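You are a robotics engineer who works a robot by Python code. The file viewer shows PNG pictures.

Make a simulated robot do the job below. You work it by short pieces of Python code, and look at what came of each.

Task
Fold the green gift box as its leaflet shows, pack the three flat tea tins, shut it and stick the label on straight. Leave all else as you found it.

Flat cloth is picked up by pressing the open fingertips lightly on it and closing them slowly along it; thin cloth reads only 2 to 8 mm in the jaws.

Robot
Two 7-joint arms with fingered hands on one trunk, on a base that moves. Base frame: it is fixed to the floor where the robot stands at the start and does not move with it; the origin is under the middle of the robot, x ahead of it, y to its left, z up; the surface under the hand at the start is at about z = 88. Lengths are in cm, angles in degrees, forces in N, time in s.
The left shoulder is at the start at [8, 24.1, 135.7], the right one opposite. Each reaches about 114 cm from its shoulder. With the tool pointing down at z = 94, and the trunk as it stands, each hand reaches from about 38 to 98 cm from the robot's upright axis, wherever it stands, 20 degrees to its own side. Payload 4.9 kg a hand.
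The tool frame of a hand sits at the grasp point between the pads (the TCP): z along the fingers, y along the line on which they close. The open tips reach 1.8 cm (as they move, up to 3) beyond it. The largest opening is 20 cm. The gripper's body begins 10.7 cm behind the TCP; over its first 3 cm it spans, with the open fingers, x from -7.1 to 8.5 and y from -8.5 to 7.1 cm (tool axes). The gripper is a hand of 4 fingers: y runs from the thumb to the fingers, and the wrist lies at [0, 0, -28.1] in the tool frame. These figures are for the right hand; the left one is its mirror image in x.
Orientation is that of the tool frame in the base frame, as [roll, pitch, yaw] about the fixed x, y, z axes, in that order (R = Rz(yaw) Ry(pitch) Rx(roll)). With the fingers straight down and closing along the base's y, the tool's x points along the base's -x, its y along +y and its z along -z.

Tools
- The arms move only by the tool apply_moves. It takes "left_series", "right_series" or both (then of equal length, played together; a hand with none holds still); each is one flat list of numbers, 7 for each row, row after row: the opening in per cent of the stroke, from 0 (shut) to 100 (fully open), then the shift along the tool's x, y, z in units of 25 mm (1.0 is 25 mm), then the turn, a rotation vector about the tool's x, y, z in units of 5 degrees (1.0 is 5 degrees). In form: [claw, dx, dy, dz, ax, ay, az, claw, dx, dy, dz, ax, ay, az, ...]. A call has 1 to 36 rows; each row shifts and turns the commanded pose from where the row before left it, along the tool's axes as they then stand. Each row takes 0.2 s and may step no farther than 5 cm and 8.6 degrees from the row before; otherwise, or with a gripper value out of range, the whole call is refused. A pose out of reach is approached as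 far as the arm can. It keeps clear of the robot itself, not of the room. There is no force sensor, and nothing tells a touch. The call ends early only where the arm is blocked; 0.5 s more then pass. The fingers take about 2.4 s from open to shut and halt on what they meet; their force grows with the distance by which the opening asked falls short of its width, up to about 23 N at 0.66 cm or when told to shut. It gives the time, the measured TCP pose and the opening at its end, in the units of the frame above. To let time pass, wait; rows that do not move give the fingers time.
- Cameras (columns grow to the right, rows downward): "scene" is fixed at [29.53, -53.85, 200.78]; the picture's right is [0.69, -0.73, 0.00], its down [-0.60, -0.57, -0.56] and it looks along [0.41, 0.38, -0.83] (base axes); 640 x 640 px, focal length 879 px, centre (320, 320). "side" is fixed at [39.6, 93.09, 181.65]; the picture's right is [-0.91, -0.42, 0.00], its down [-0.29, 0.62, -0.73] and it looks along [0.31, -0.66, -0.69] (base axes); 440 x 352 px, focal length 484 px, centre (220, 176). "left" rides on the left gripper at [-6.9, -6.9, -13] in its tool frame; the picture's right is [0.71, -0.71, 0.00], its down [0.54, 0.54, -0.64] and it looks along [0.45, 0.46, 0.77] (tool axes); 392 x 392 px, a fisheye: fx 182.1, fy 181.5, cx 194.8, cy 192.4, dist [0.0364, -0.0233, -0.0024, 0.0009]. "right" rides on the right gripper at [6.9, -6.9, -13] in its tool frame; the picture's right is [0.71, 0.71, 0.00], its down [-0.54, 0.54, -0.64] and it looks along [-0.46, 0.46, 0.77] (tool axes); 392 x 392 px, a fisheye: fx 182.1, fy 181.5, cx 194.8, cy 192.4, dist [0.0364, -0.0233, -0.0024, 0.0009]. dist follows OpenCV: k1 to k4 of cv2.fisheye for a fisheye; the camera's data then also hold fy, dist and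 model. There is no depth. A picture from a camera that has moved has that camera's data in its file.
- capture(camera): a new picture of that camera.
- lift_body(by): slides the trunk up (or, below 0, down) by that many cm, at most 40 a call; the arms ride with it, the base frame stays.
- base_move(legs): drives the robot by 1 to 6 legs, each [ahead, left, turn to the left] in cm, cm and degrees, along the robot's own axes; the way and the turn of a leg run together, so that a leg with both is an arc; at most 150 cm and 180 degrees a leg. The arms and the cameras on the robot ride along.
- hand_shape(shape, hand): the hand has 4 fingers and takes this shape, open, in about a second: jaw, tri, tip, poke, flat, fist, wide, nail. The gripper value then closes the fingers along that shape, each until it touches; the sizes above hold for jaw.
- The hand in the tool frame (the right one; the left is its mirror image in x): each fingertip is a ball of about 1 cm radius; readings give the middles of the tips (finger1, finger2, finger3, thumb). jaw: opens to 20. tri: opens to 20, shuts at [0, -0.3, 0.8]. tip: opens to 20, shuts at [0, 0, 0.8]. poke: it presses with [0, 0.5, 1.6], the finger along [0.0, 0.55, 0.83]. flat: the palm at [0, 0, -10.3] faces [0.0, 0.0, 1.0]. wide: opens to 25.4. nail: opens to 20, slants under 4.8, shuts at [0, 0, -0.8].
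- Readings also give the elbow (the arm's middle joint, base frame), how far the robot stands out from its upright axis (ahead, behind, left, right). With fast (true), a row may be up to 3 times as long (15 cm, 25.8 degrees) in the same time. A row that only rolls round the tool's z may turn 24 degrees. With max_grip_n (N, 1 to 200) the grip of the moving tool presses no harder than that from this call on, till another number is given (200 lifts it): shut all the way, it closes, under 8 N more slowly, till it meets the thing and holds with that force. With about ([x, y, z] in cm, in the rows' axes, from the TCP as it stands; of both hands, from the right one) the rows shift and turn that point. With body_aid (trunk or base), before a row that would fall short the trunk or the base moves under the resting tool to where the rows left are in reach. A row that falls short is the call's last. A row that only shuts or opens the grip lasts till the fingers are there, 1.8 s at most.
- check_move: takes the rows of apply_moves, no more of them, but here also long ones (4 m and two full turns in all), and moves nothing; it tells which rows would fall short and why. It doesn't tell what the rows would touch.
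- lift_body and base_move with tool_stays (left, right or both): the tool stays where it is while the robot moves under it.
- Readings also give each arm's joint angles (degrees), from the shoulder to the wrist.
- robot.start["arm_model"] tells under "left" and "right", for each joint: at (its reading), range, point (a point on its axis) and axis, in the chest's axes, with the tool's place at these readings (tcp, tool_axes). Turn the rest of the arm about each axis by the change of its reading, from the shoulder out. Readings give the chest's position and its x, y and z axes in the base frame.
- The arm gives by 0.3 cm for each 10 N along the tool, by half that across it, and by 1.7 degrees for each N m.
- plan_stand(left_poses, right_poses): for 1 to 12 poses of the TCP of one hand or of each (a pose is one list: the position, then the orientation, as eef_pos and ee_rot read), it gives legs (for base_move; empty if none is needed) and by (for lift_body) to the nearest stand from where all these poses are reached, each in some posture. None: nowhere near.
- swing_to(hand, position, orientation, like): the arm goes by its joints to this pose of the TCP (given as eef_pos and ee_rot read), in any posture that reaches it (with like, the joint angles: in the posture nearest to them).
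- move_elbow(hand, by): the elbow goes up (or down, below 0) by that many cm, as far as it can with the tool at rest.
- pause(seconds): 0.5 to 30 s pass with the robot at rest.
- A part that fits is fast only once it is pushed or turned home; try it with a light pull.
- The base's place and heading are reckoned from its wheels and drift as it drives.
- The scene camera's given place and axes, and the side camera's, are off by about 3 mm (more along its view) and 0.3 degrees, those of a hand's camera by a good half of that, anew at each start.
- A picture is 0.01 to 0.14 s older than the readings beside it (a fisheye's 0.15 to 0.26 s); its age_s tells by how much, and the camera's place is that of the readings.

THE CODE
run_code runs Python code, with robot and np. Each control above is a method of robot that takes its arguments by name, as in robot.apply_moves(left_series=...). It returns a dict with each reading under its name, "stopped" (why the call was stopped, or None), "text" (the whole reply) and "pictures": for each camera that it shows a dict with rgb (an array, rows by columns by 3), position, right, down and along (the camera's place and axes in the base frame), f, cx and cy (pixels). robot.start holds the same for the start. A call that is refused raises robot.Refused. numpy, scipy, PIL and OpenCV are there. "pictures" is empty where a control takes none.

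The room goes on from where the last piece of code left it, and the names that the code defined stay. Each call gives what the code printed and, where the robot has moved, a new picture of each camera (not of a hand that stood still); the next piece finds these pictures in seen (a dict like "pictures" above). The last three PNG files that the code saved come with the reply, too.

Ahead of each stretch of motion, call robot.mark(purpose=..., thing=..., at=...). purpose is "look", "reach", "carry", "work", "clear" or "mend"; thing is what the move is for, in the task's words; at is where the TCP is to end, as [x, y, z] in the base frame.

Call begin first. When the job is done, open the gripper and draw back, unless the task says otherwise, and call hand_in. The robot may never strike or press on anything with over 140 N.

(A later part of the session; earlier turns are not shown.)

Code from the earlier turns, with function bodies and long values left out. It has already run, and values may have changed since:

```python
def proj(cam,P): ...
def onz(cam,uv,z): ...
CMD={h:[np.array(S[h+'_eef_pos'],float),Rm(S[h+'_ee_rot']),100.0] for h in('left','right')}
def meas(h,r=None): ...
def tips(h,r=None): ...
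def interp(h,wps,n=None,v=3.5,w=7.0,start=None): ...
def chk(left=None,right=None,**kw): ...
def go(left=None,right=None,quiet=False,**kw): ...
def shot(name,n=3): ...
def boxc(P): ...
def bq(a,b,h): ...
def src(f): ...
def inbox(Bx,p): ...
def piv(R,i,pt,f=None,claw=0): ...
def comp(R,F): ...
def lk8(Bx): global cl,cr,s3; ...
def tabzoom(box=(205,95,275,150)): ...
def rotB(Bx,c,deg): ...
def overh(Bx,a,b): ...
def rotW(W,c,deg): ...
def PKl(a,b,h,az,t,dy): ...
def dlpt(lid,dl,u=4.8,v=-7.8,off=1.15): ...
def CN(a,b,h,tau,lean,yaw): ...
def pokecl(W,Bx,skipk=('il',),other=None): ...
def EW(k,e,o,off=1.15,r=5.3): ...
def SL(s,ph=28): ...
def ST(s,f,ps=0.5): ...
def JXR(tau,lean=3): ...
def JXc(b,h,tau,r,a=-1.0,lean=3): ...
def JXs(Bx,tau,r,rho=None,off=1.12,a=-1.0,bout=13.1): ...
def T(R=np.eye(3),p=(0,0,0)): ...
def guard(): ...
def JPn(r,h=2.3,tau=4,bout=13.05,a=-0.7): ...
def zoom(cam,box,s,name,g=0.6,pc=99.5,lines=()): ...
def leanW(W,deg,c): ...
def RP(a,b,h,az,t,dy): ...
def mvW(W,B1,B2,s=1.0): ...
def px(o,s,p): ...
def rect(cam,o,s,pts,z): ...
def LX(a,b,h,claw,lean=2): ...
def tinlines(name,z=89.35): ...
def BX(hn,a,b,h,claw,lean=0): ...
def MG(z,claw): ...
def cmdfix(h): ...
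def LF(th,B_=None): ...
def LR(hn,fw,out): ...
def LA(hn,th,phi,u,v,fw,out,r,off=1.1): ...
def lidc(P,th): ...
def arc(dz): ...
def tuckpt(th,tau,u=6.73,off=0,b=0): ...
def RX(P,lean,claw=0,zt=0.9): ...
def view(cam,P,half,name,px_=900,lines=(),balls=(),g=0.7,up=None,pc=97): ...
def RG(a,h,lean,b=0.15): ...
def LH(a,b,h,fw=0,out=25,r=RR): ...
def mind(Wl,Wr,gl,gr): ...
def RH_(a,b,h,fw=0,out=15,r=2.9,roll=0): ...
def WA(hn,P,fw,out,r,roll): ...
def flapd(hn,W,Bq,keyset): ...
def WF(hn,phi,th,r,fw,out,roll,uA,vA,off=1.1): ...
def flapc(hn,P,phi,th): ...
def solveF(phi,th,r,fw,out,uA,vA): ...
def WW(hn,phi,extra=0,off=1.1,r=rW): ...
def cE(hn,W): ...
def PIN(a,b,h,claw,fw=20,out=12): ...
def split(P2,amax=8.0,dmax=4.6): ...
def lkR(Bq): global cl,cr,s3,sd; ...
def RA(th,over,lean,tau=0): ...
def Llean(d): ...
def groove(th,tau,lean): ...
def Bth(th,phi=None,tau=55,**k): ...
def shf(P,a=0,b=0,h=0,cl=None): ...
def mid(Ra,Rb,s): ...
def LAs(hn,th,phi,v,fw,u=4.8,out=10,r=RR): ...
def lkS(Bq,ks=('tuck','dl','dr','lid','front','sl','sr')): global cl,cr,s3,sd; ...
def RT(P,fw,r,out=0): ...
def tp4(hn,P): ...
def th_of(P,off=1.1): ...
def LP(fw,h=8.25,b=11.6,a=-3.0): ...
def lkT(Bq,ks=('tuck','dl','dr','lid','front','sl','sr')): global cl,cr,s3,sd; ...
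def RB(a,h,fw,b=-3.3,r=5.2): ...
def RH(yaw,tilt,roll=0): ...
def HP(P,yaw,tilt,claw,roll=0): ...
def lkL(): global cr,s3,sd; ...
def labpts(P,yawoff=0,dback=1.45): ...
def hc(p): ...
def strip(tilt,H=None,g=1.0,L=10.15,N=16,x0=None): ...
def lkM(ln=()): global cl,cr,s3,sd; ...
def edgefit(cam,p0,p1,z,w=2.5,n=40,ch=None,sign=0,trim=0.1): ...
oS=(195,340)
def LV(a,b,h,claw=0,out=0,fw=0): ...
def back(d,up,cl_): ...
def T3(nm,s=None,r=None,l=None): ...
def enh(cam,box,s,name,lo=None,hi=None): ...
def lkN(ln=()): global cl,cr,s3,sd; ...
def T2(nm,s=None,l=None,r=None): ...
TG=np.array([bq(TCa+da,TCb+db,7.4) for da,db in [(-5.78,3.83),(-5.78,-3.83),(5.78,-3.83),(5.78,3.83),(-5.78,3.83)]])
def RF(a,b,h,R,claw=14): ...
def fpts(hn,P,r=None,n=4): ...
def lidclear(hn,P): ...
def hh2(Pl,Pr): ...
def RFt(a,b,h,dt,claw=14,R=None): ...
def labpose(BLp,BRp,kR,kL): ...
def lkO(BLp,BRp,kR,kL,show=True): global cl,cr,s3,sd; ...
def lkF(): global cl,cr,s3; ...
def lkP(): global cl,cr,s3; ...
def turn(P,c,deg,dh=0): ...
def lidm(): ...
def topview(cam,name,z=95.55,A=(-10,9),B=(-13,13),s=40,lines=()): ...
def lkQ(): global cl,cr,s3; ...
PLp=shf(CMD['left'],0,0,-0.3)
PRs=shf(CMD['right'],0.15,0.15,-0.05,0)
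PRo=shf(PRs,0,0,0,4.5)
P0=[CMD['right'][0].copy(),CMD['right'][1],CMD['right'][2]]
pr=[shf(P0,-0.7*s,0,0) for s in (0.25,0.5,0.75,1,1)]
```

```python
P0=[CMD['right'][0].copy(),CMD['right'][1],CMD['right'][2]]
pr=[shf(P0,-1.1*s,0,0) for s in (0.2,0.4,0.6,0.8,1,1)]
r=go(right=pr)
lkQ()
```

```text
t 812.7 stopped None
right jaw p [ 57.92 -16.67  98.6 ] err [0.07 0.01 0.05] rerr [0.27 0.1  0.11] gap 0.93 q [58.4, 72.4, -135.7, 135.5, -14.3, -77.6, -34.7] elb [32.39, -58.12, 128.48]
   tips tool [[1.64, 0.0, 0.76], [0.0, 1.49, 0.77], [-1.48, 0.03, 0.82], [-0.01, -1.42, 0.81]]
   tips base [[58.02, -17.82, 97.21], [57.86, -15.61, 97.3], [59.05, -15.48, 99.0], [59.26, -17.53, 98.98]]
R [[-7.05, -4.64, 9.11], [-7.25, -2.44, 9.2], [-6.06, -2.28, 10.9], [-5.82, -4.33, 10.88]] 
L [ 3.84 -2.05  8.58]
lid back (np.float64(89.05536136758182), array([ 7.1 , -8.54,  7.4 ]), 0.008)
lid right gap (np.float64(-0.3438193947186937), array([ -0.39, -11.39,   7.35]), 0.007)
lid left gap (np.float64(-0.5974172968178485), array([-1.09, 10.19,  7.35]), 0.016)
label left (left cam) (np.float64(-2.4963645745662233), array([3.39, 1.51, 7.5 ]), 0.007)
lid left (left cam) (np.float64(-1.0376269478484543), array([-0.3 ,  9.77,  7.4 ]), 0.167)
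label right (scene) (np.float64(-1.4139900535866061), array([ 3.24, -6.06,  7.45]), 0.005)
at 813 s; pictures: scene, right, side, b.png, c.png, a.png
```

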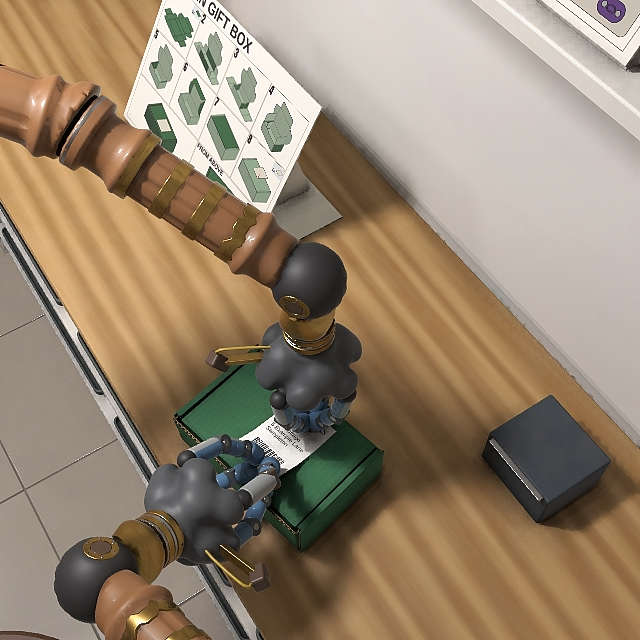

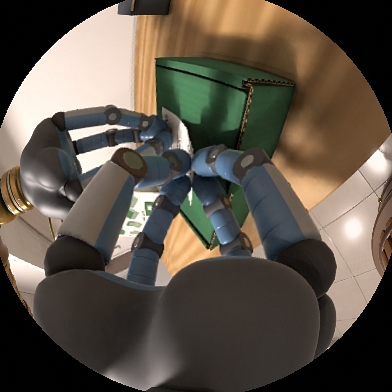

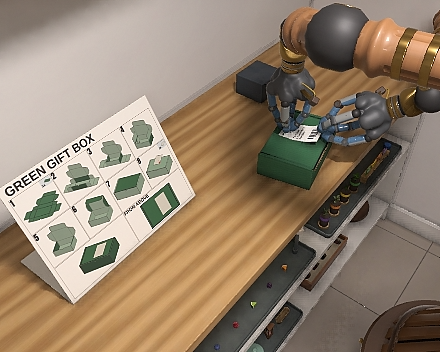

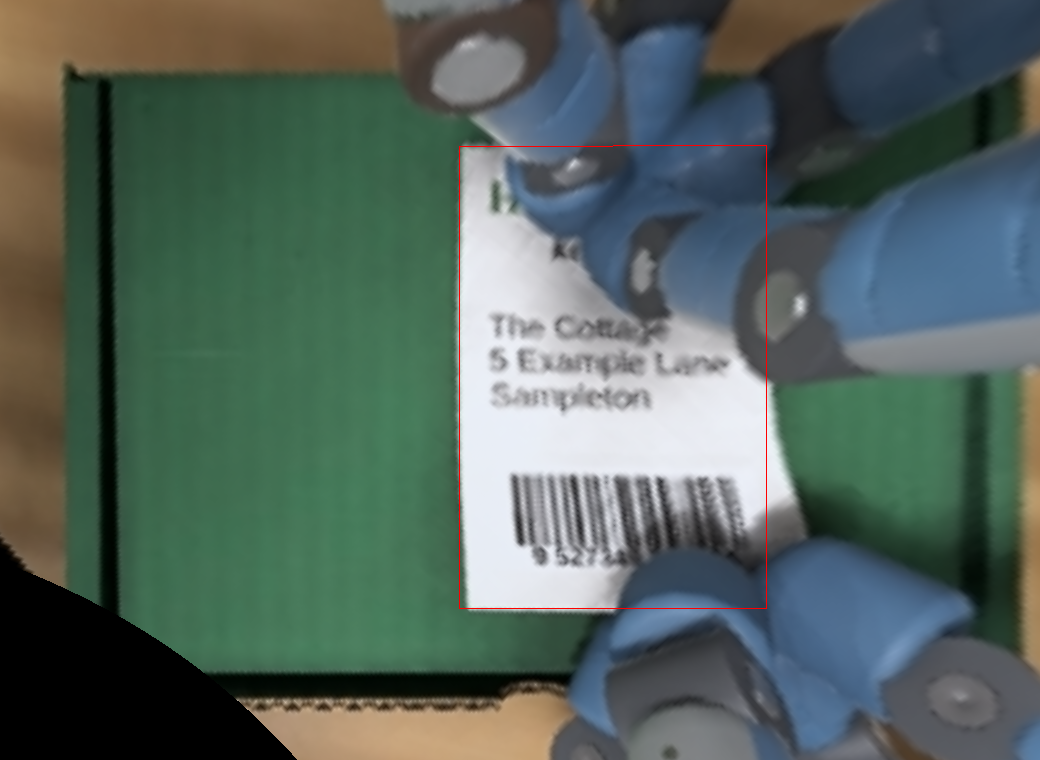

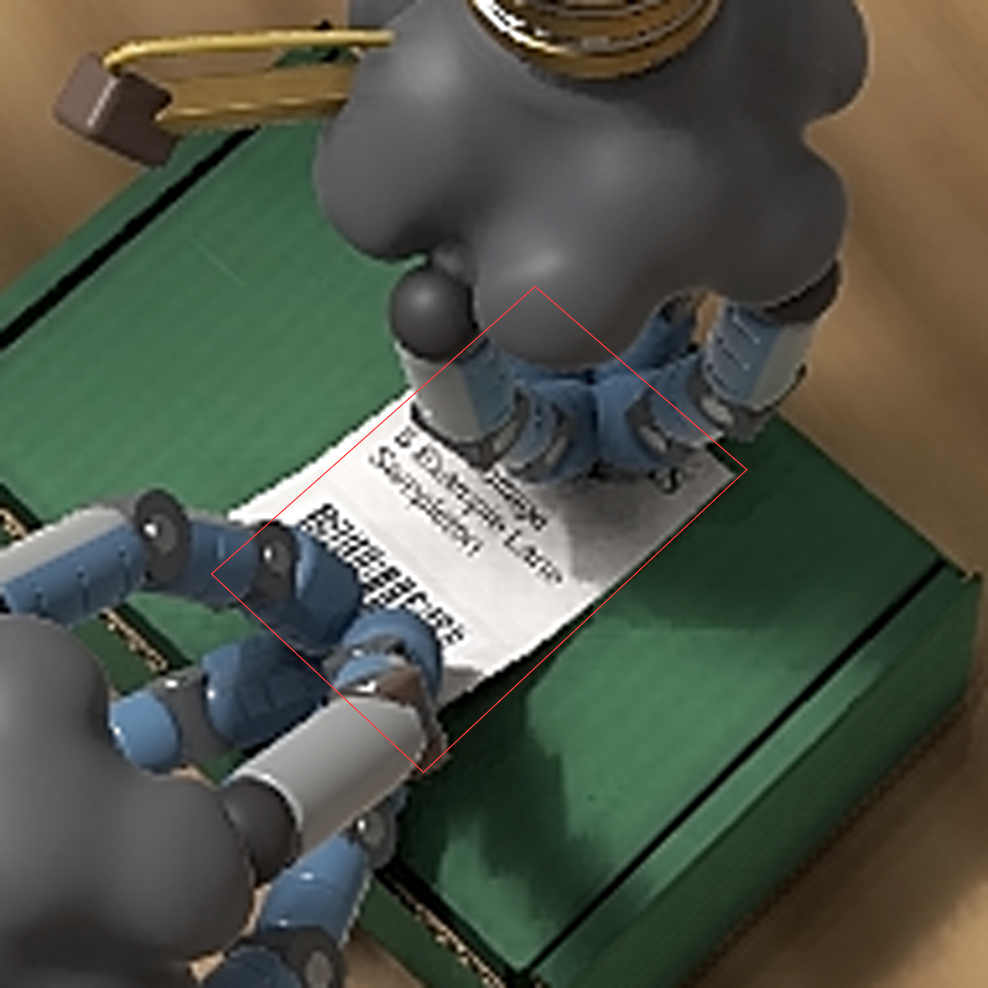

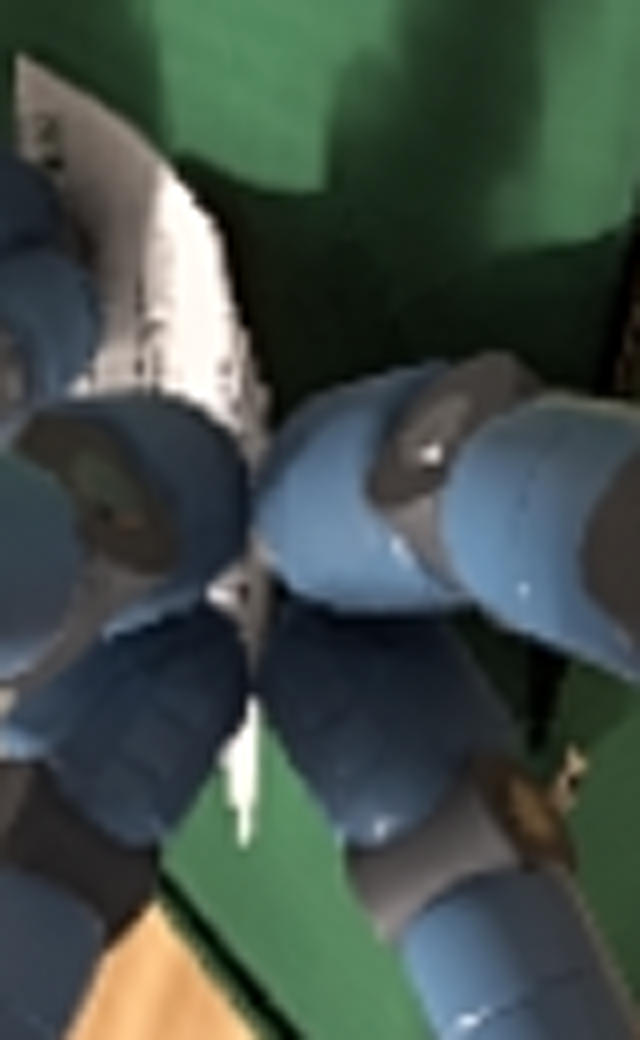

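```python
P0=[CMD['right'][0].copy(),CMD['right'][1],CMD['right'][2]]
pr=[shf(P0,-a_,0,h_) for a_,h_ in ((0.3,0),(0.65,0),(1.05,0),(1.6,0.05),(2.3,0.3),(3.0,0.7),(3.4,1.0),(3.4,1.0))]
robot.mark(purpose='clear',thing='label',at=list(map(float,pr[-1][0].round(1))))
r=go(right=pr)
lkQ()
```

```text
t 814.5 stopped None
right jaw p [ 54.37 -16.6   99.51] err [-0.08  0.02 -0.04] rerr [0.27 0.1  0.11] gap 0.93 q [59.7, 71.9, -138.6, 139.9, -16.9, -81.5, -35.0] elb [31.54, -58.41, 127.71]
   tips tool [[1.64, 0.0, 0.76], [0.0, 1.49, 0.77], [-1.48, 0.03, 0.82], [-0.01, -1.42, 0.81]]
   tips base [[54.47, -17.75, 98.12], [54.31, -15.54, 98.21], [55.5, -15.41, 99.91], [55.71, -17.46, 99.89]]
R [[-10.6, -4.63, 10.02], [-10.8, -2.43, 10.11], [-9.61, -2.28, 11.81], [-9.37, -4.33, 11.79]] 
L [ 3.85 -2.05  8.58]
lid back (np.float64(89.0758309449582), array([ 7.1 , -8.54,  7.4 ]), 0.006)
lid right gap (np.float64(-0.36036551471456213), array([ -0.39, -11.39,   7.35]), 0.006)
lid left gap (np.float64(-0.5962219697190085), array([-1.09, 10.19,  7.35]), 0.016)
label left (left cam) (np.float64(-2.3713461639348394), array([3.39, 1.47, 7.5 ]), 0.01)
lid left (left cam) (np.float64(-1.1297859270883952), array([-0.3 ,  9.77,  7.4 ]), 0.17)
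label right (scene) (np.float64(-1.4271768165107954), array([ 3.24, -6.06,  7.45]), 0.005)
at 815 s; pictures: scene, right, side, b.png, c.png, a.png
```

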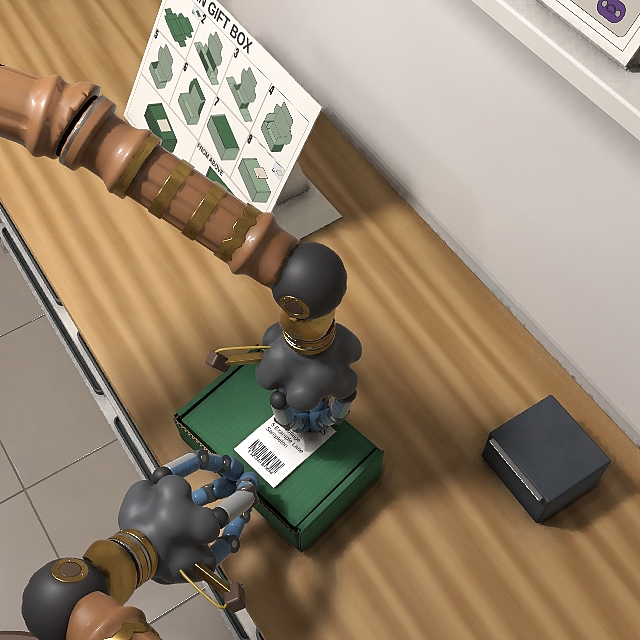

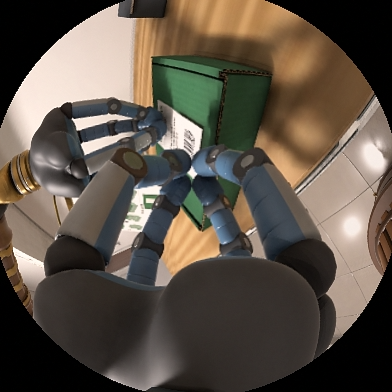

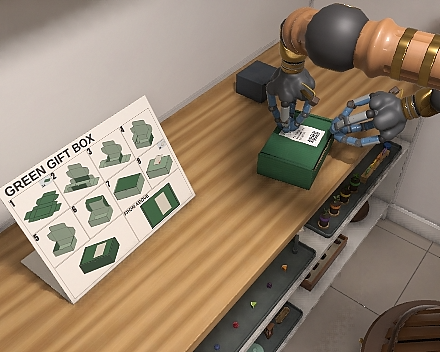

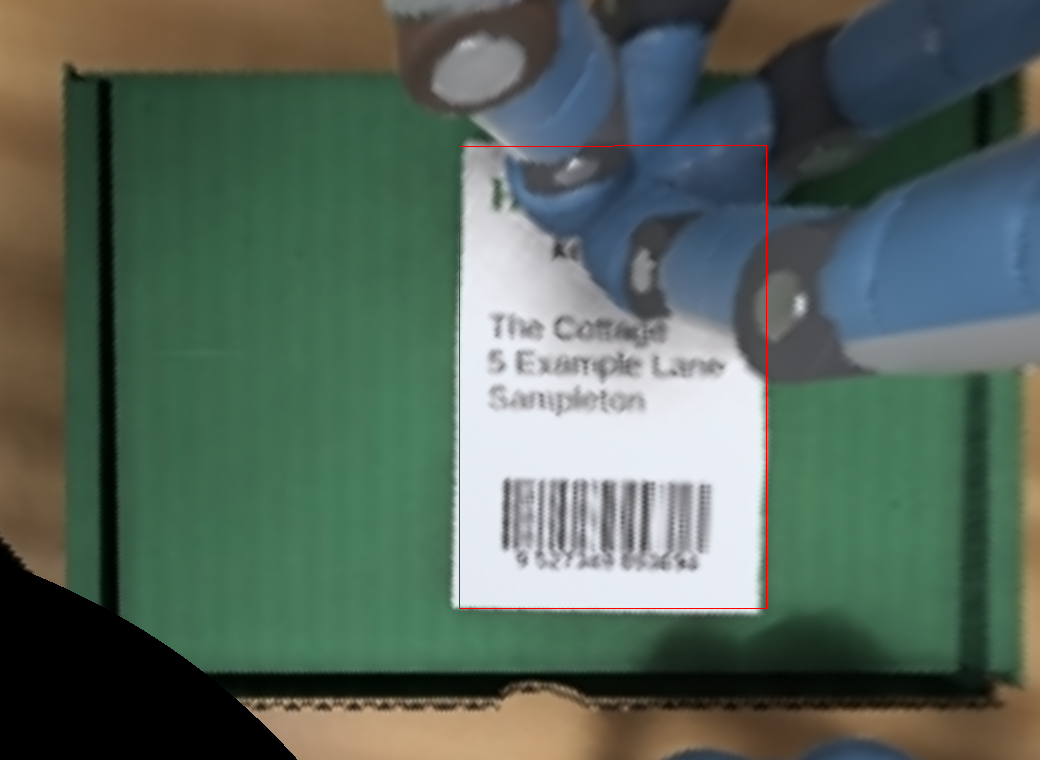

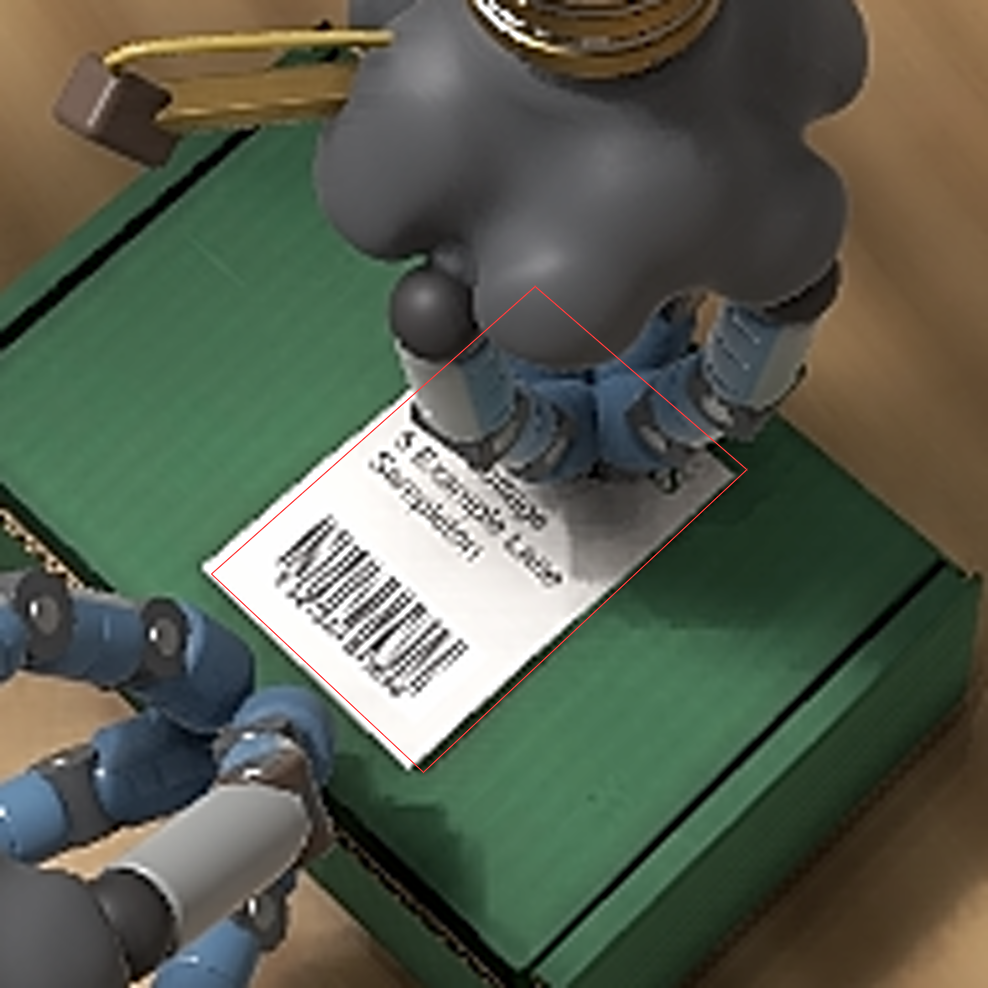

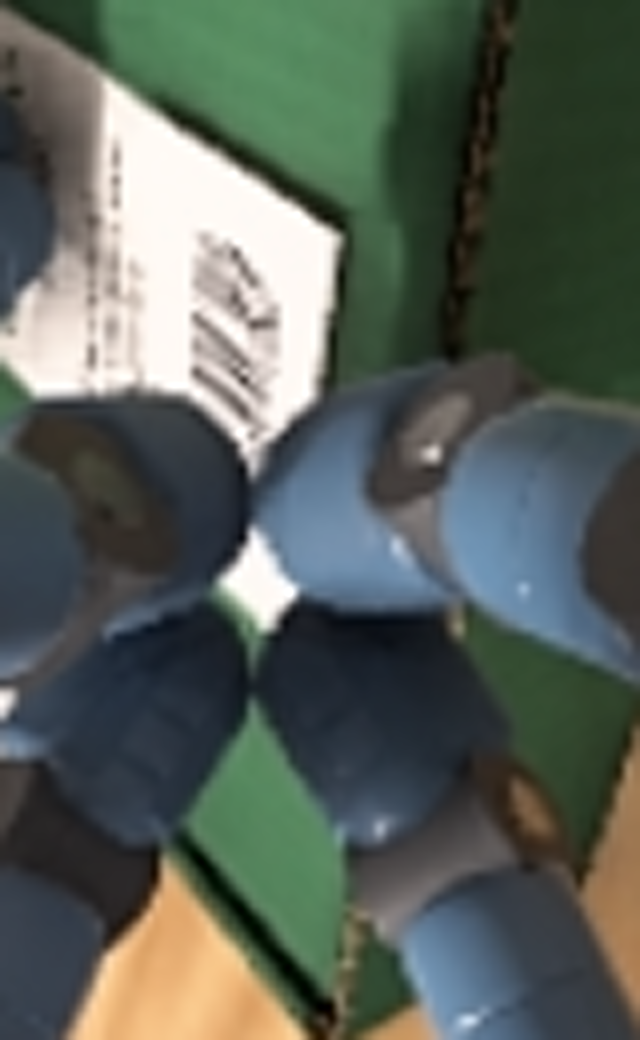

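```python
s3=shot('scene',24); cl=shot('left',16)
def E3(cam,p0,p1,w=2.5,sign=0,ch=None):
    return edgefit(cam,np.ravel(proj(cam,p0)),np.ravel(proj(cam,p1)),p0[2],w=w,n=30,sign=sign,ch=ch)
print('scene: right',edgefit(s3,px(oS,5.2,(412,770)),px(oS,5.2,(735,470)),95.6))
print('scene: left',edgefit(s3,px(oS,5.2,(203,567)),px(oS,5.2,(408,392)),95.6))
print('scene: front',edgefit(s3,px(oS,5.2,(412,770)),px(oS,5.2,(203,567)),95.6))
print('scene: lid right',edgefit(s3,px(oS,5.2,(540,953)),px(oS,5.2,(936,566)),95.45,w=2,sign=-1),edgefit(s3,px(oS,5.2,(538,950)),px(oS,5.2,(934,563)),95.45,w=2,sign=1))
print('scene: lid left',edgefit(s3,px(oS,5.2,(-60,392)),px(oS,5.2,(250,135)),95.45,w=2.5,sign=1))
print('scene: lid back',edgefit(s3,px(oS,5.2,(935,556)),px(oS,5.2,(785,424)),95.5,ch=(1,-1,0)))
print('scene: lid front',edgefit(s3,px(oS,5.2,(510,965)),px(oS,5.2,(340,805)),95.45,w=2.5))
print('left: label left',E3(cl,bq(-6.2,1.68,7.5),bq(5.2,1.45,7.5),4))
print('left: label front',E3(cl,bq(-6.3,-6,7.5),bq(-6.2,1.68,7.5),3))
print('left: lid left',E3(cl,bq(-6,10.05,7.45),bq(6.5,10.25,7.45),2))
print('left: lid front',E3(cl,bq(-7.8,-10,7.45),bq(-7.82,8,7.45),1.5))
print('left: lid back',E3(cl,bq(7.2,2.5,7.45),bq(7.2,10,7.45),3,ch=(1,-1,0)))
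topview(s3,'c.png',lines=[TG])
```

```text
scene: right (np.float64(-2.3218799543346327), array([-0.74, -5.99,  7.5 ]), 0.016)
scene: left (np.float64(-2.1897244453639266), array([-2.74,  1.73,  7.5 ]), 0.018)
scene: front (np.float64(88.14259339236638), array([-6.38, -2.14,  7.5 ]), 0.009)
scene: lid right (np.float64(-0.360908948688022), array([ -0.5 , -11.39,   7.35]), 0.006) (np.float64(-0.8407246636925731), array([ -0.5 , -11.6 ,   7.35]), 0.007)
scene: lid left (np.float64(0.036633155318788475), array([-2.23, 10.14,  7.35]), 0.008)
scene: lid back (np.float64(89.11053116583301), array([ 7.1 , -8.61,  7.4 ]), 0.005)
scene: lid front (np.float64(88.67532064796734), array([-8.16, -8.25,  7.35]), 0.017)
left: label left (np.float64(-2.440138773393873), array([-0.79,  1.59,  7.5 ]), 0.018)
left: label front (np.float64(87.8207852858094), array([-6.25, -1.91,  7.5 ]), 0.006)
left: lid left (np.float64(0.24343085974565057), array([-0.1 ,  9.69,  7.45]), 0.134)
left: lid front (np.float64(89.4084304410137), array([-6.93, -0.03,  7.45]), 0.223)
left: lid back (np.float64(88.99598684919917), array([7.2 , 6.2 , 7.45]), 0.005)
at 815 s; pictures: c.png
```

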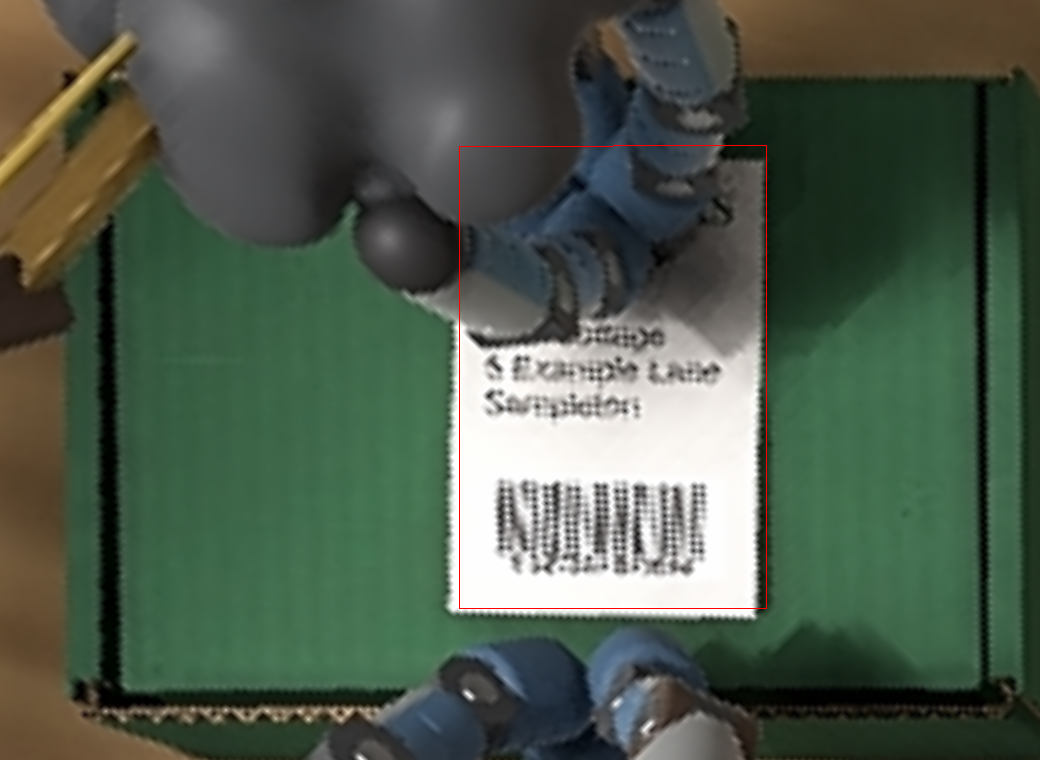

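```python
R0=CMD['right'][1]; p0=CMD['right'][0]
Rend=RH(10,50)
wR=[[p0+np.array([-0.8,-4,2.5]),R0,4.5],[np.array([54.5,-29,107.]),mid(R0,Rend,0.5),45],[np.array([56,-40,112.]),Rend,100]]
pr=interp('right',wR,v=2.6); print(len(pr))
for P in pr: print(P[0].round(1),round(P[2]),hh2(CMD['left'],P),lidclear('right',P),round(min(float((S_[:,2]-S_[:,3]).min()) for S_ in fpts('right',P).values()),1))
print(chk(right=pr)['text'][:300])
print(boxc(CMD['left'][0]+CMD['left'][1]@np.array([0,0,0.8])))
```

```text
13
[ 54.2 -17.5 100.1] 4 6.1 {'f1': 2.73, 'f2': 2.88, 'f3': 3.99, 'th': 3.94} 97.5
[ 53.7 -19.4 101.3] 4 6.7 {'f1': 3.94, 'f2': 4.07, 'f3': 5.22, 'th': 5.16} 98.6
[ 53.7 -21.3 102.5] 8 7.2 {'f1': 4.87, 'f2': 5.01, 'f3': 6.5, 'th': 6.45} 99.7
[ 53.8 -23.2 103.6] 17 7.3 {'f1': 5.53, 'f2': 5.76, 'f3': 8.06, 'th': 8.02} 100.4
[ 54.  -25.1 104.8] 26 7.5 {'f1': 6.56, 'f2': 6.5, 'f3': 9.62, 'th': 9.78} 101.1
[ 54.2 -27.  105.9] 35 7.6 {'f1': 8.27, 'f2': 7.22, 'f3': 11.16, 'th': 11.93} 101.8
[ 54.5 -28.9 107. ] 45 7.7 {'f1': 10.38, 'f2': 7.95, 'f3': 12.61, 'th': 14.24} 102.4
[ 54.7 -30.9 108. ] 55 8.0 {'f1': 12.74, 'f2': 8.72, 'f3': 14.05, 'th': 16.74} 102.9
[ 55.  -32.9 108.9] 65 8.4 {'f1': 15.27, 'f2': 9.67, 'f3': 15.49, 'th': 19.3} 103.4
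[ 55.3 -34.9 109.9] 75 9.1 {'f1': 17.9, 'f2': 10.76, 'f3': 16.93, 'th': 21.9} 104.0
[ 55.5 -36.9 110.8] 85 9.9 {'f1': 20.62, 'f2': 11.97, 'f3': 18.36, 'th': 24.51} 104.5
[ 55.8 -39.  111.6] 95 10.8 {'f1': 23.4, 'f2': 13.28, 'f3': 19.76, 'th': 27.12} 105.0
[ 56. -40. 112.] 100 11.3 {'f1': 24.8, 'f2': 13.96, 'f3': 20.46, 'th': 28.42} 105.2
every row is in reach
right fingertips at the last pose, as now bent (base frame): [[55.9, -41.1, 110.7], [55.6, -39.1, 110.8], [57.1, -38.7, 112.1], [57.4, -40.8, 112.0]]
every row is in reach
right fingertips at the last pose, as now bent (base frame): [[55.9, -41.1, 110.7], [55.6, -39.1, 110.8], [57.1, -38.7, 112.1], [57.4, -40.8, 112.0]]
[ 3.8  -2.1   8.12]
at 815 s; pictures: scene, side
```

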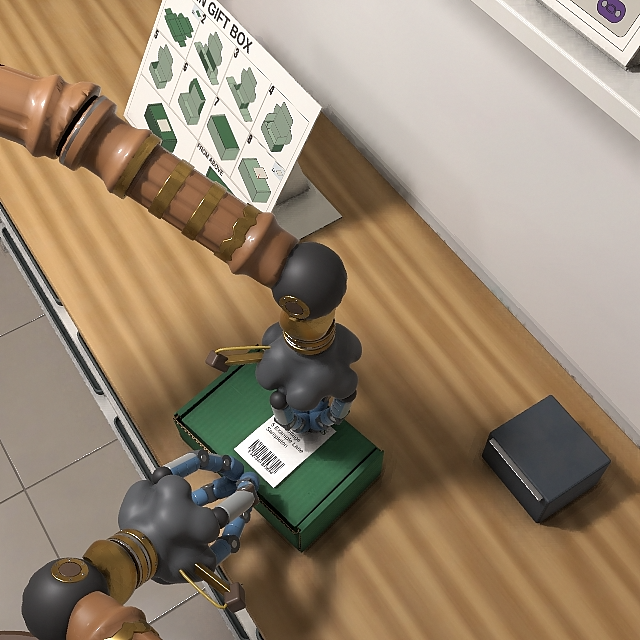

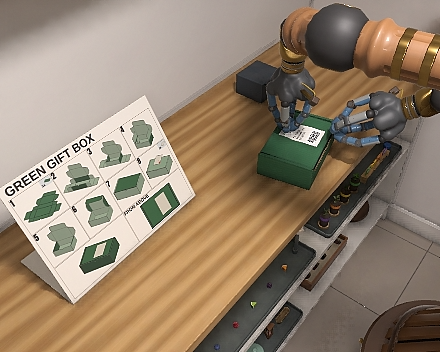

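```python
sd=shot('side',4)
wl=[onz(sd,p,0).round(1) for p in ((392,212),(438,232))]; print(wl)
if max(w[1] for w in wl)<-90:
    PL0=[CMD['left'][0].copy(),CMD['left'][1].copy(),0]
    pl=[shf(PL0,0,0,h_) for h_ in (0.2,0.45,0.7,1.0,1.3)]
    robot.mark(purpose='clear',thing='label',at=[56.,-40.,112.])
    r=go(left=[PL0]*(len(pr)-len(pl))+pl,right=pr)
    lkQ()
```

```text
[array([ 30.5, -93.8,   0. ]), array([  7.7, -90. ,   0. ])]
at 815 s; pictures: none, as the robot has not moved
```

```python
PL0=[CMD['left'][0].copy(),CMD['left'][1].copy(),0]
pl=[shf(PL0,0,0,h_) for h_ in (0.2,0.45,0.7,1.0,1.3)]
robot.mark(purpose='clear',thing='label',at=[56.,-40.,112.])
r=go(left=[PL0]*(len(pr)-len(pl))+pl,right=pr)
lkQ()
```

```text
!! time_s: 816.4
left_eef_pos: [69.05, -15.41, 97.64]
left_ee_rot: [179.5, 1.2, 5.2]
left_finger_gap: 0.0
left_shape: jaw
left_fingertips: [[-1.08, -0.01, 0.98], [-0.12, 0.95, 0.95], [0.94, 0.03, 0.99], [-0.02, -1.01, 0.94]]
left_joint angles: [-2.2, 91.5, -118.8, 71.0, 103.0, -63.1, -15.4]
left_elbow: [52.75, 18.83, 143.76]
right_eef_pos: [54.26, -26.99, 105.84]
right_ee_rot: [-140.0, 32.5, -115.3]
right_finger_gap: 6.68
right_shape: jaw
right_fingertips: [[4.1, 0.01, 0.76], [0.01, 4.4, 0.78], [-4.26, 0.04, 0.76], [-0.06, -4.43, 0.81]]
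right_joint angles: [71.0, 92.4, -134.2, 147.1, -3.5, -64.5, -34.0]
right_elbow: [25.38, -65.11, 143.37]
right hand out of reach, approached as far as the arm can: row 7 (row 7: joint 4 at its end (1 is at the shoulder); short by 2.2 cm and 2.0 degrees)
left joints allow a turn about the tool's z of: [150.0, -200.0]
right joints allow a turn about the tool's z of: [270.0, -160.0]
trunk travel left (down, up): [-46.2, 37.8]
robot x, y, heading: [0.25, -0.18, -0.2]
stands out: [76.5, 30.0, 31.9, 74.0]
chest position: [0.55, -0.28, 144.51]
chest axes: [[1.0, 0.0, -0.0033], [0.0, 1.0, 0.002], [0.0033, -0.002, 1.0]]
t 816.4 stopped None
left jaw p [ 69.05 -15.41  97.64] err [ 0.11  0.05 -0.68] rerr [-0.42 -0.84 -0.29] gap 0.0 q [-2.2, 91.5, -118.8, 71.0, 103.0, -63.1, -15.4] elb [52.75, 18.83, 143.76]
   tips tool [[-1.08, -0.01, 0.98], [-0.12, 0.95, 0.95], [0.94, 0.03, 0.99], [-0.02, -1.01, 0.94]]
   tips base [[67.95, -15.51, 96.68], [69.0, -16.38, 96.7], [69.97, -15.37, 96.63], [68.92, -14.42, 96.69]]
right jaw p [ 54.26 -26.99 105.84] err [-1.74 13.01 -6.16] rerr [ 1.29 -9.67 -2.48] gap 6.68 q [71.0, 92.4, -134.2, 147.1, -3.5, -64.5, -34.0] elb [25.38, -65.11, 143.37]
   tips tool [[4.1, 0.01, 0.76], [0.01, 4.4, 0.78], [-4.26, 0.04, 0.76], [-0.06, -4.43, 0.81]]
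   tips base [[53.35, -30.04, 103.14], [52.45, -24.11, 102.95], [56.35, -23.64, 107.62], [57.31, -29.7, 107.75]]
R [[-11.5, -16.94, 15.04], [-12.51, -11.03, 14.85], [-8.62, -10.49, 19.52], [-7.55, -16.53, 19.65]] 
L [ 3.85 -2.05  8.58]
lid back (np.float64(89.11411207209288), array([ 7.1 , -8.54,  7.4 ]), 0.004)
lid right gap (np.float64(-0.3770473247760406), array([ -0.39, -11.39,   7.35]), 0.007)
lid left gap (np.float64(-0.5960166907672736), array([-1.09, 10.19,  7.35]), 0.016)
label left (left cam) (np.float64(-3.490743217812136), array([3.39, 1.45, 7.5 ]), 0.005)
lid left (left cam) (np.float64(-1.0419672120749597), array([-0.3 ,  9.78,  7.4 ]), 0.168)
label right (scene) (np.float64(-1.4486021457475464), array([ 3.24, -6.06,  7.45]), 0.005)
at 817 s; pictures: scene, right, side, b.png, c.png, a.png
```

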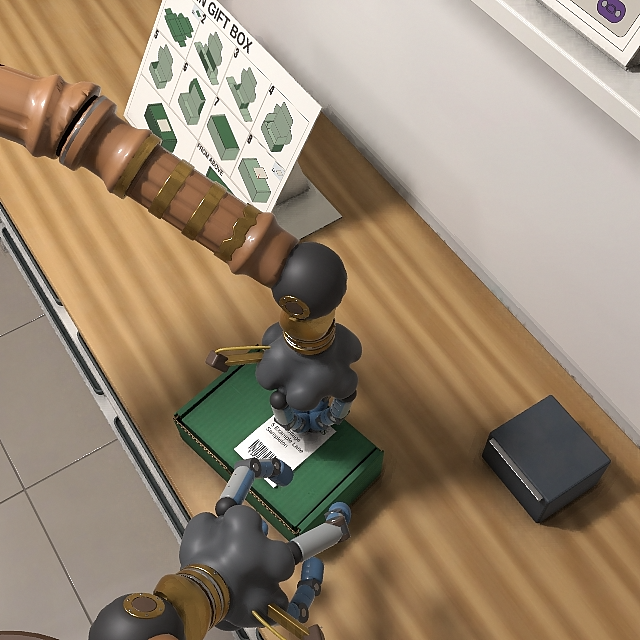

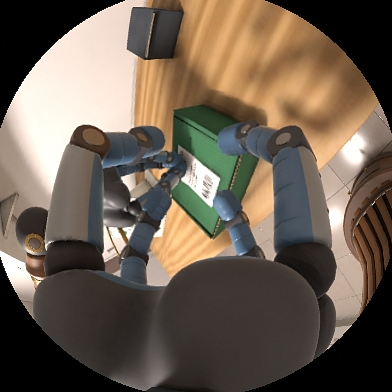

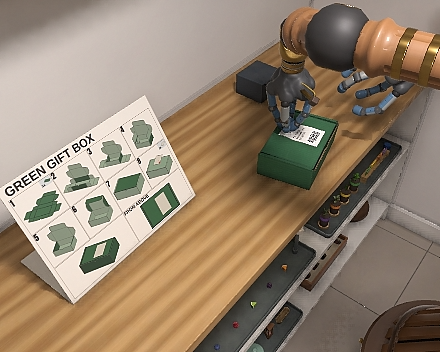

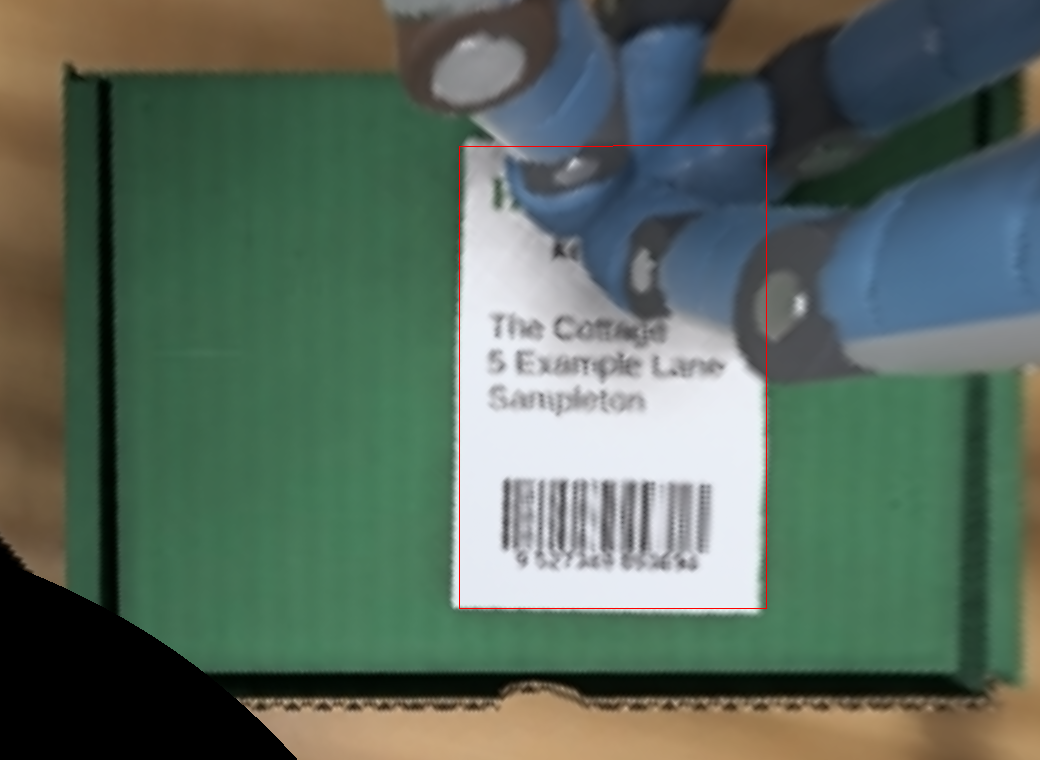

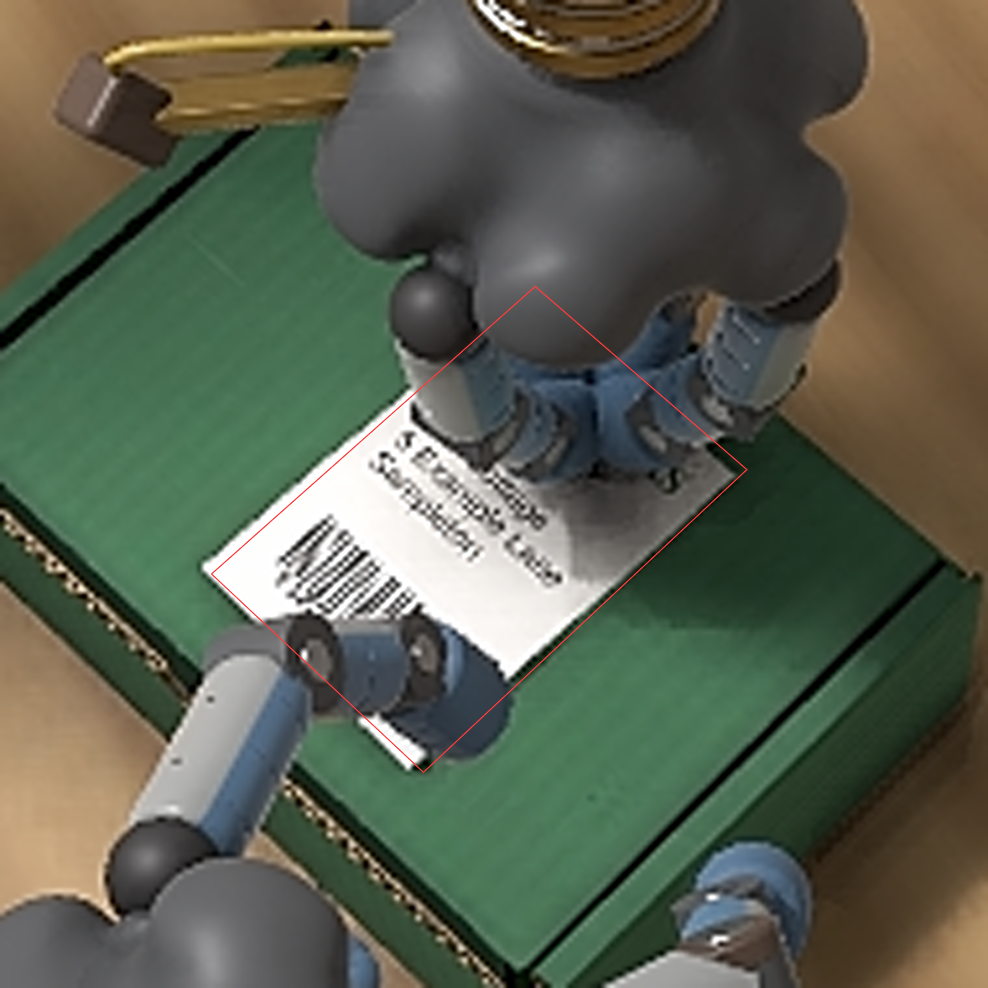

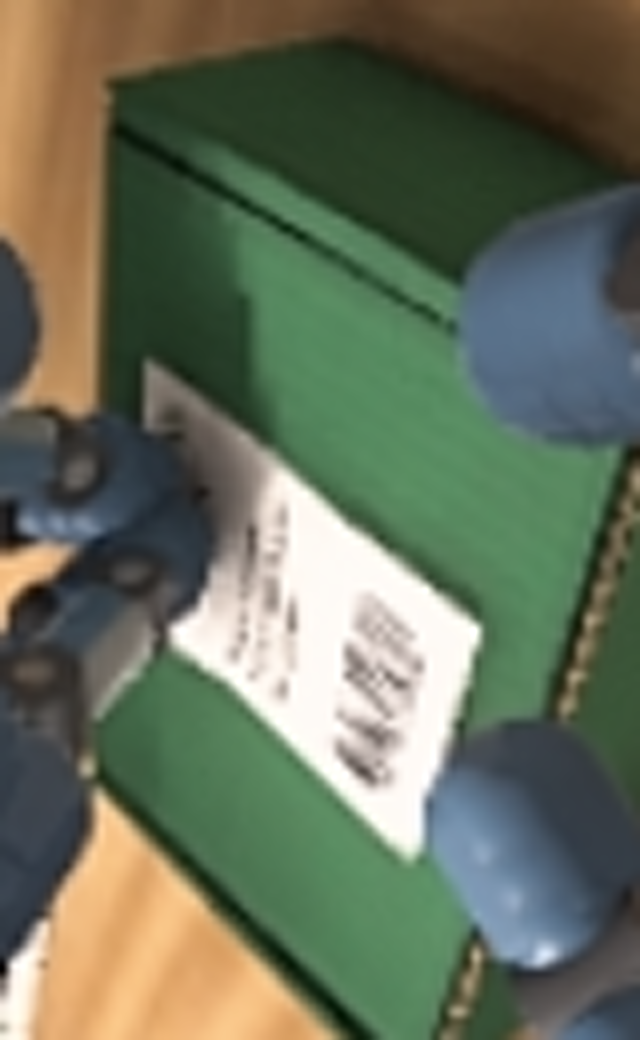

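```python
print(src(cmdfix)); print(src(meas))
t=robot.check_move(left_series=[0,0,0,0,0,0,0],right_series=[35,0,0,0,0,0,0])['text']; print(t[:600])
print([p.round(2).tolist() for p in tips('left')]); print([p.round(2).tolist() for p in tips('right')])
```

```text
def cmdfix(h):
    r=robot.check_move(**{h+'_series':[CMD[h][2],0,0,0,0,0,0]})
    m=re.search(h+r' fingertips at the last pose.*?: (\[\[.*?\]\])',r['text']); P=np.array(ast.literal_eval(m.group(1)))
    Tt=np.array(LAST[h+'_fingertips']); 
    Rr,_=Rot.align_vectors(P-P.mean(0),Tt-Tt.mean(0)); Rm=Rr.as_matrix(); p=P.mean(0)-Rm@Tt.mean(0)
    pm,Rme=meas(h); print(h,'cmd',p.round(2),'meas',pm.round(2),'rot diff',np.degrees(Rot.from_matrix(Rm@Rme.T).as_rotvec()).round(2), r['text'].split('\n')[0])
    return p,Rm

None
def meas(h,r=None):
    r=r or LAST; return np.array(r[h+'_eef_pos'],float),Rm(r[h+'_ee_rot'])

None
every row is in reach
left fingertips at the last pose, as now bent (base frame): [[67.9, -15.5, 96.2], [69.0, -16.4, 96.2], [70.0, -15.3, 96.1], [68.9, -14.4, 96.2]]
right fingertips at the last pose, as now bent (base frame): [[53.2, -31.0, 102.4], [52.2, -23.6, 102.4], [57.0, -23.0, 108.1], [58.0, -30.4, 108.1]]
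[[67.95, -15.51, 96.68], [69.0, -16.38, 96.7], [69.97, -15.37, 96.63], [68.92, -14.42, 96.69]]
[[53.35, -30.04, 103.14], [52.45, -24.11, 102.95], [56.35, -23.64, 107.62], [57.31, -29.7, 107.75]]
at 817 s; pictures: scene, side
```

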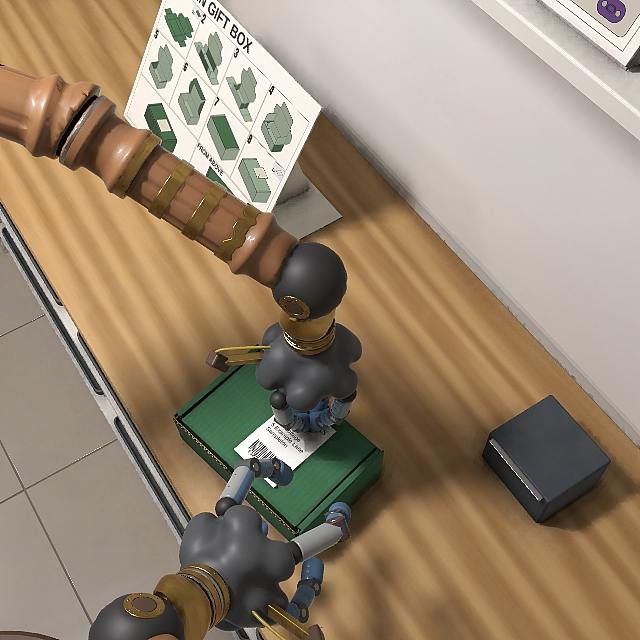

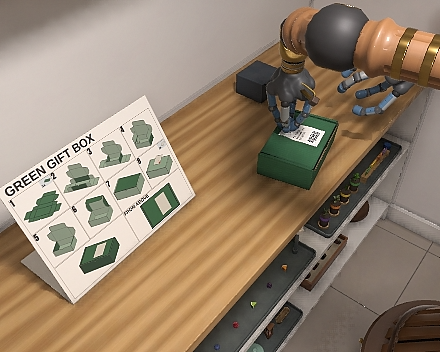

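```python
CMD['left']=[PL0[0].copy(),PL0[1].copy(),0]
pm,Rme=meas('right'); CMD['right']=[pm+np.array([0.2,-0.1,-0.1]),Rme,45]
Rend=RH(12,48)
wR=[[np.array([59.,-33,108.]),mid(Rme,Rend,0.5),70],[np.array([63.,-41,110.]),Rend,100]]
pr=interp('right',wR,v=2.6); print(len(pr))
for P in pr: print(P[0].round(1),round(P[2]),hh2(CMD['left'],P),min(lidclear('right',P).values()),round(min(float((S_[:,2]-S_[:,3]).min()) for S_ in fpts('right',P).values()),1))
print(hh2(LV(-5.5,-4.5,8.3),pr[-1]))
pl=[shf(PL0,0,0,h_) for h_ in (0.2,0.45,0.7,1.0,1.3)]; pl=[PL0]*(len(pr)-len(pl))+pl
t=chk(left=pl,right=pr)['text']; print(t[:40])
if 'every row' in t:
    robot.mark(purpose='clear',thing='label',at=[63.,-41.,110.])
    r=go(left=pl,right=pr)
    lkQ()
```

```text
9
[ 55.1 -27.8 106.1] 48 6.3 6.71 101.2
[ 56.5 -29.4 106.7] 55 5.7 6.64 101.6
[ 57.7 -31.  107.3] 62 5.4 6.75 101.9
[ 58.8 -32.7 107.9] 69 5.5 7.12 102.2
[ 59.9 -34.4 108.4] 76 6.0 7.72 102.4
[ 60.8 -36.2 108.9] 83 6.8 8.54 102.6
[ 61.8 -38.1 109.4] 90 7.8 9.55 102.8
[ 62.6 -40.  109.8] 97 9.0 10.71 103.0
[ 63. -41. 110.] 100 9.7 11.34 103.0
9.0
every row is in reach
left fingertips at the last pose, as now bent (base frame): [[67.9, -15.5, 97.5], [69.0, -16.4, 97.5], [70.0, -15.3, 97.4], [68.9, -14.4, 97.5]]
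right fingertips at the last pose, as now bent (base frame): [[61.6, -45.1, 106.9], [60.1, -37.8, 106.9], [65.5, -36.6, 111.9], [67.1, -44.0, 111.9]]
every row is in reach
left fingertips at
t 818.8 stopped None
left jaw p [ 69.03 -15.49  98.44] err [ 0.09 -0.03  0.12] rerr [-0.33 -0.73 -0.29] gap 0.0 q [-1.9, 92.7, -119.1, 71.9, 104.1, -63.2, -15.4] elb [52.57, 18.82, 144.46]
   tips tool [[-1.08, -0.01, 0.98], [-0.12, 0.95, 0.95], [1.03, 0.09, 1.02], [-0.02, -1.01, 0.94]]
   tips base [[67.93, -15.59, 97.48], [68.98, -16.46, 97.5], [70.04, -15.5, 97.4], [68.9, -14.49, 97.49]]
right jaw p [ 63.01 -41.05 110.05] err [ 0.01 -0.05  0.05] rerr [ 0.21  0.08 -0.19] gap 15.94 q [78.5, 110.6, -125.2, 130.6, 23.1, -26.9, -49.1] elb [19.68, -65.2, 158.06]
   tips tool [[9.4, -0.05, 0.9], [0.02, 9.33, 0.88], [-9.23, 0.07, 0.75], [-0.05, -9.39, 0.9]]
   tips base [[60.15, -48.45, 104.93], [57.42, -35.47, 105.0], [66.87, -33.54, 113.85], [69.81, -46.39, 113.82]]
R [[-4.39, -35.24, 16.83], [-7.34, -22.3, 16.9], [2.08, -20.21, 25.75], [5.24, -33.0, 25.72]] 
L [ 3.85 -2.14  9.37]
lid back (np.float64(89.16897684736709), array([ 7.1 , -8.54,  7.4 ]), 0.006)
lid right gap (np.float64(-0.3764746594060088), array([ -0.39, -11.39,   7.35]), 0.007)
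lid left gap (np.float64(-0.5880845935826591), array([-1.09, 10.19,  7.35]), 0.016)
label left (left cam) (np.float64(-2.643275780456488), array([3.39, 1.55, 7.5 ]), 0.005)
lid left (left cam) (np.float64(-0.8726047988992309), array([-0.28,  9.79,  7.4 ]), 0.188)
label right (scene) (np.float64(-1.4307125805415322), array([ 3.24, -6.06,  7.45]), 0.005)
at 819 s; pictures: scene, right, left, side, b.png, c.png, a.png
```

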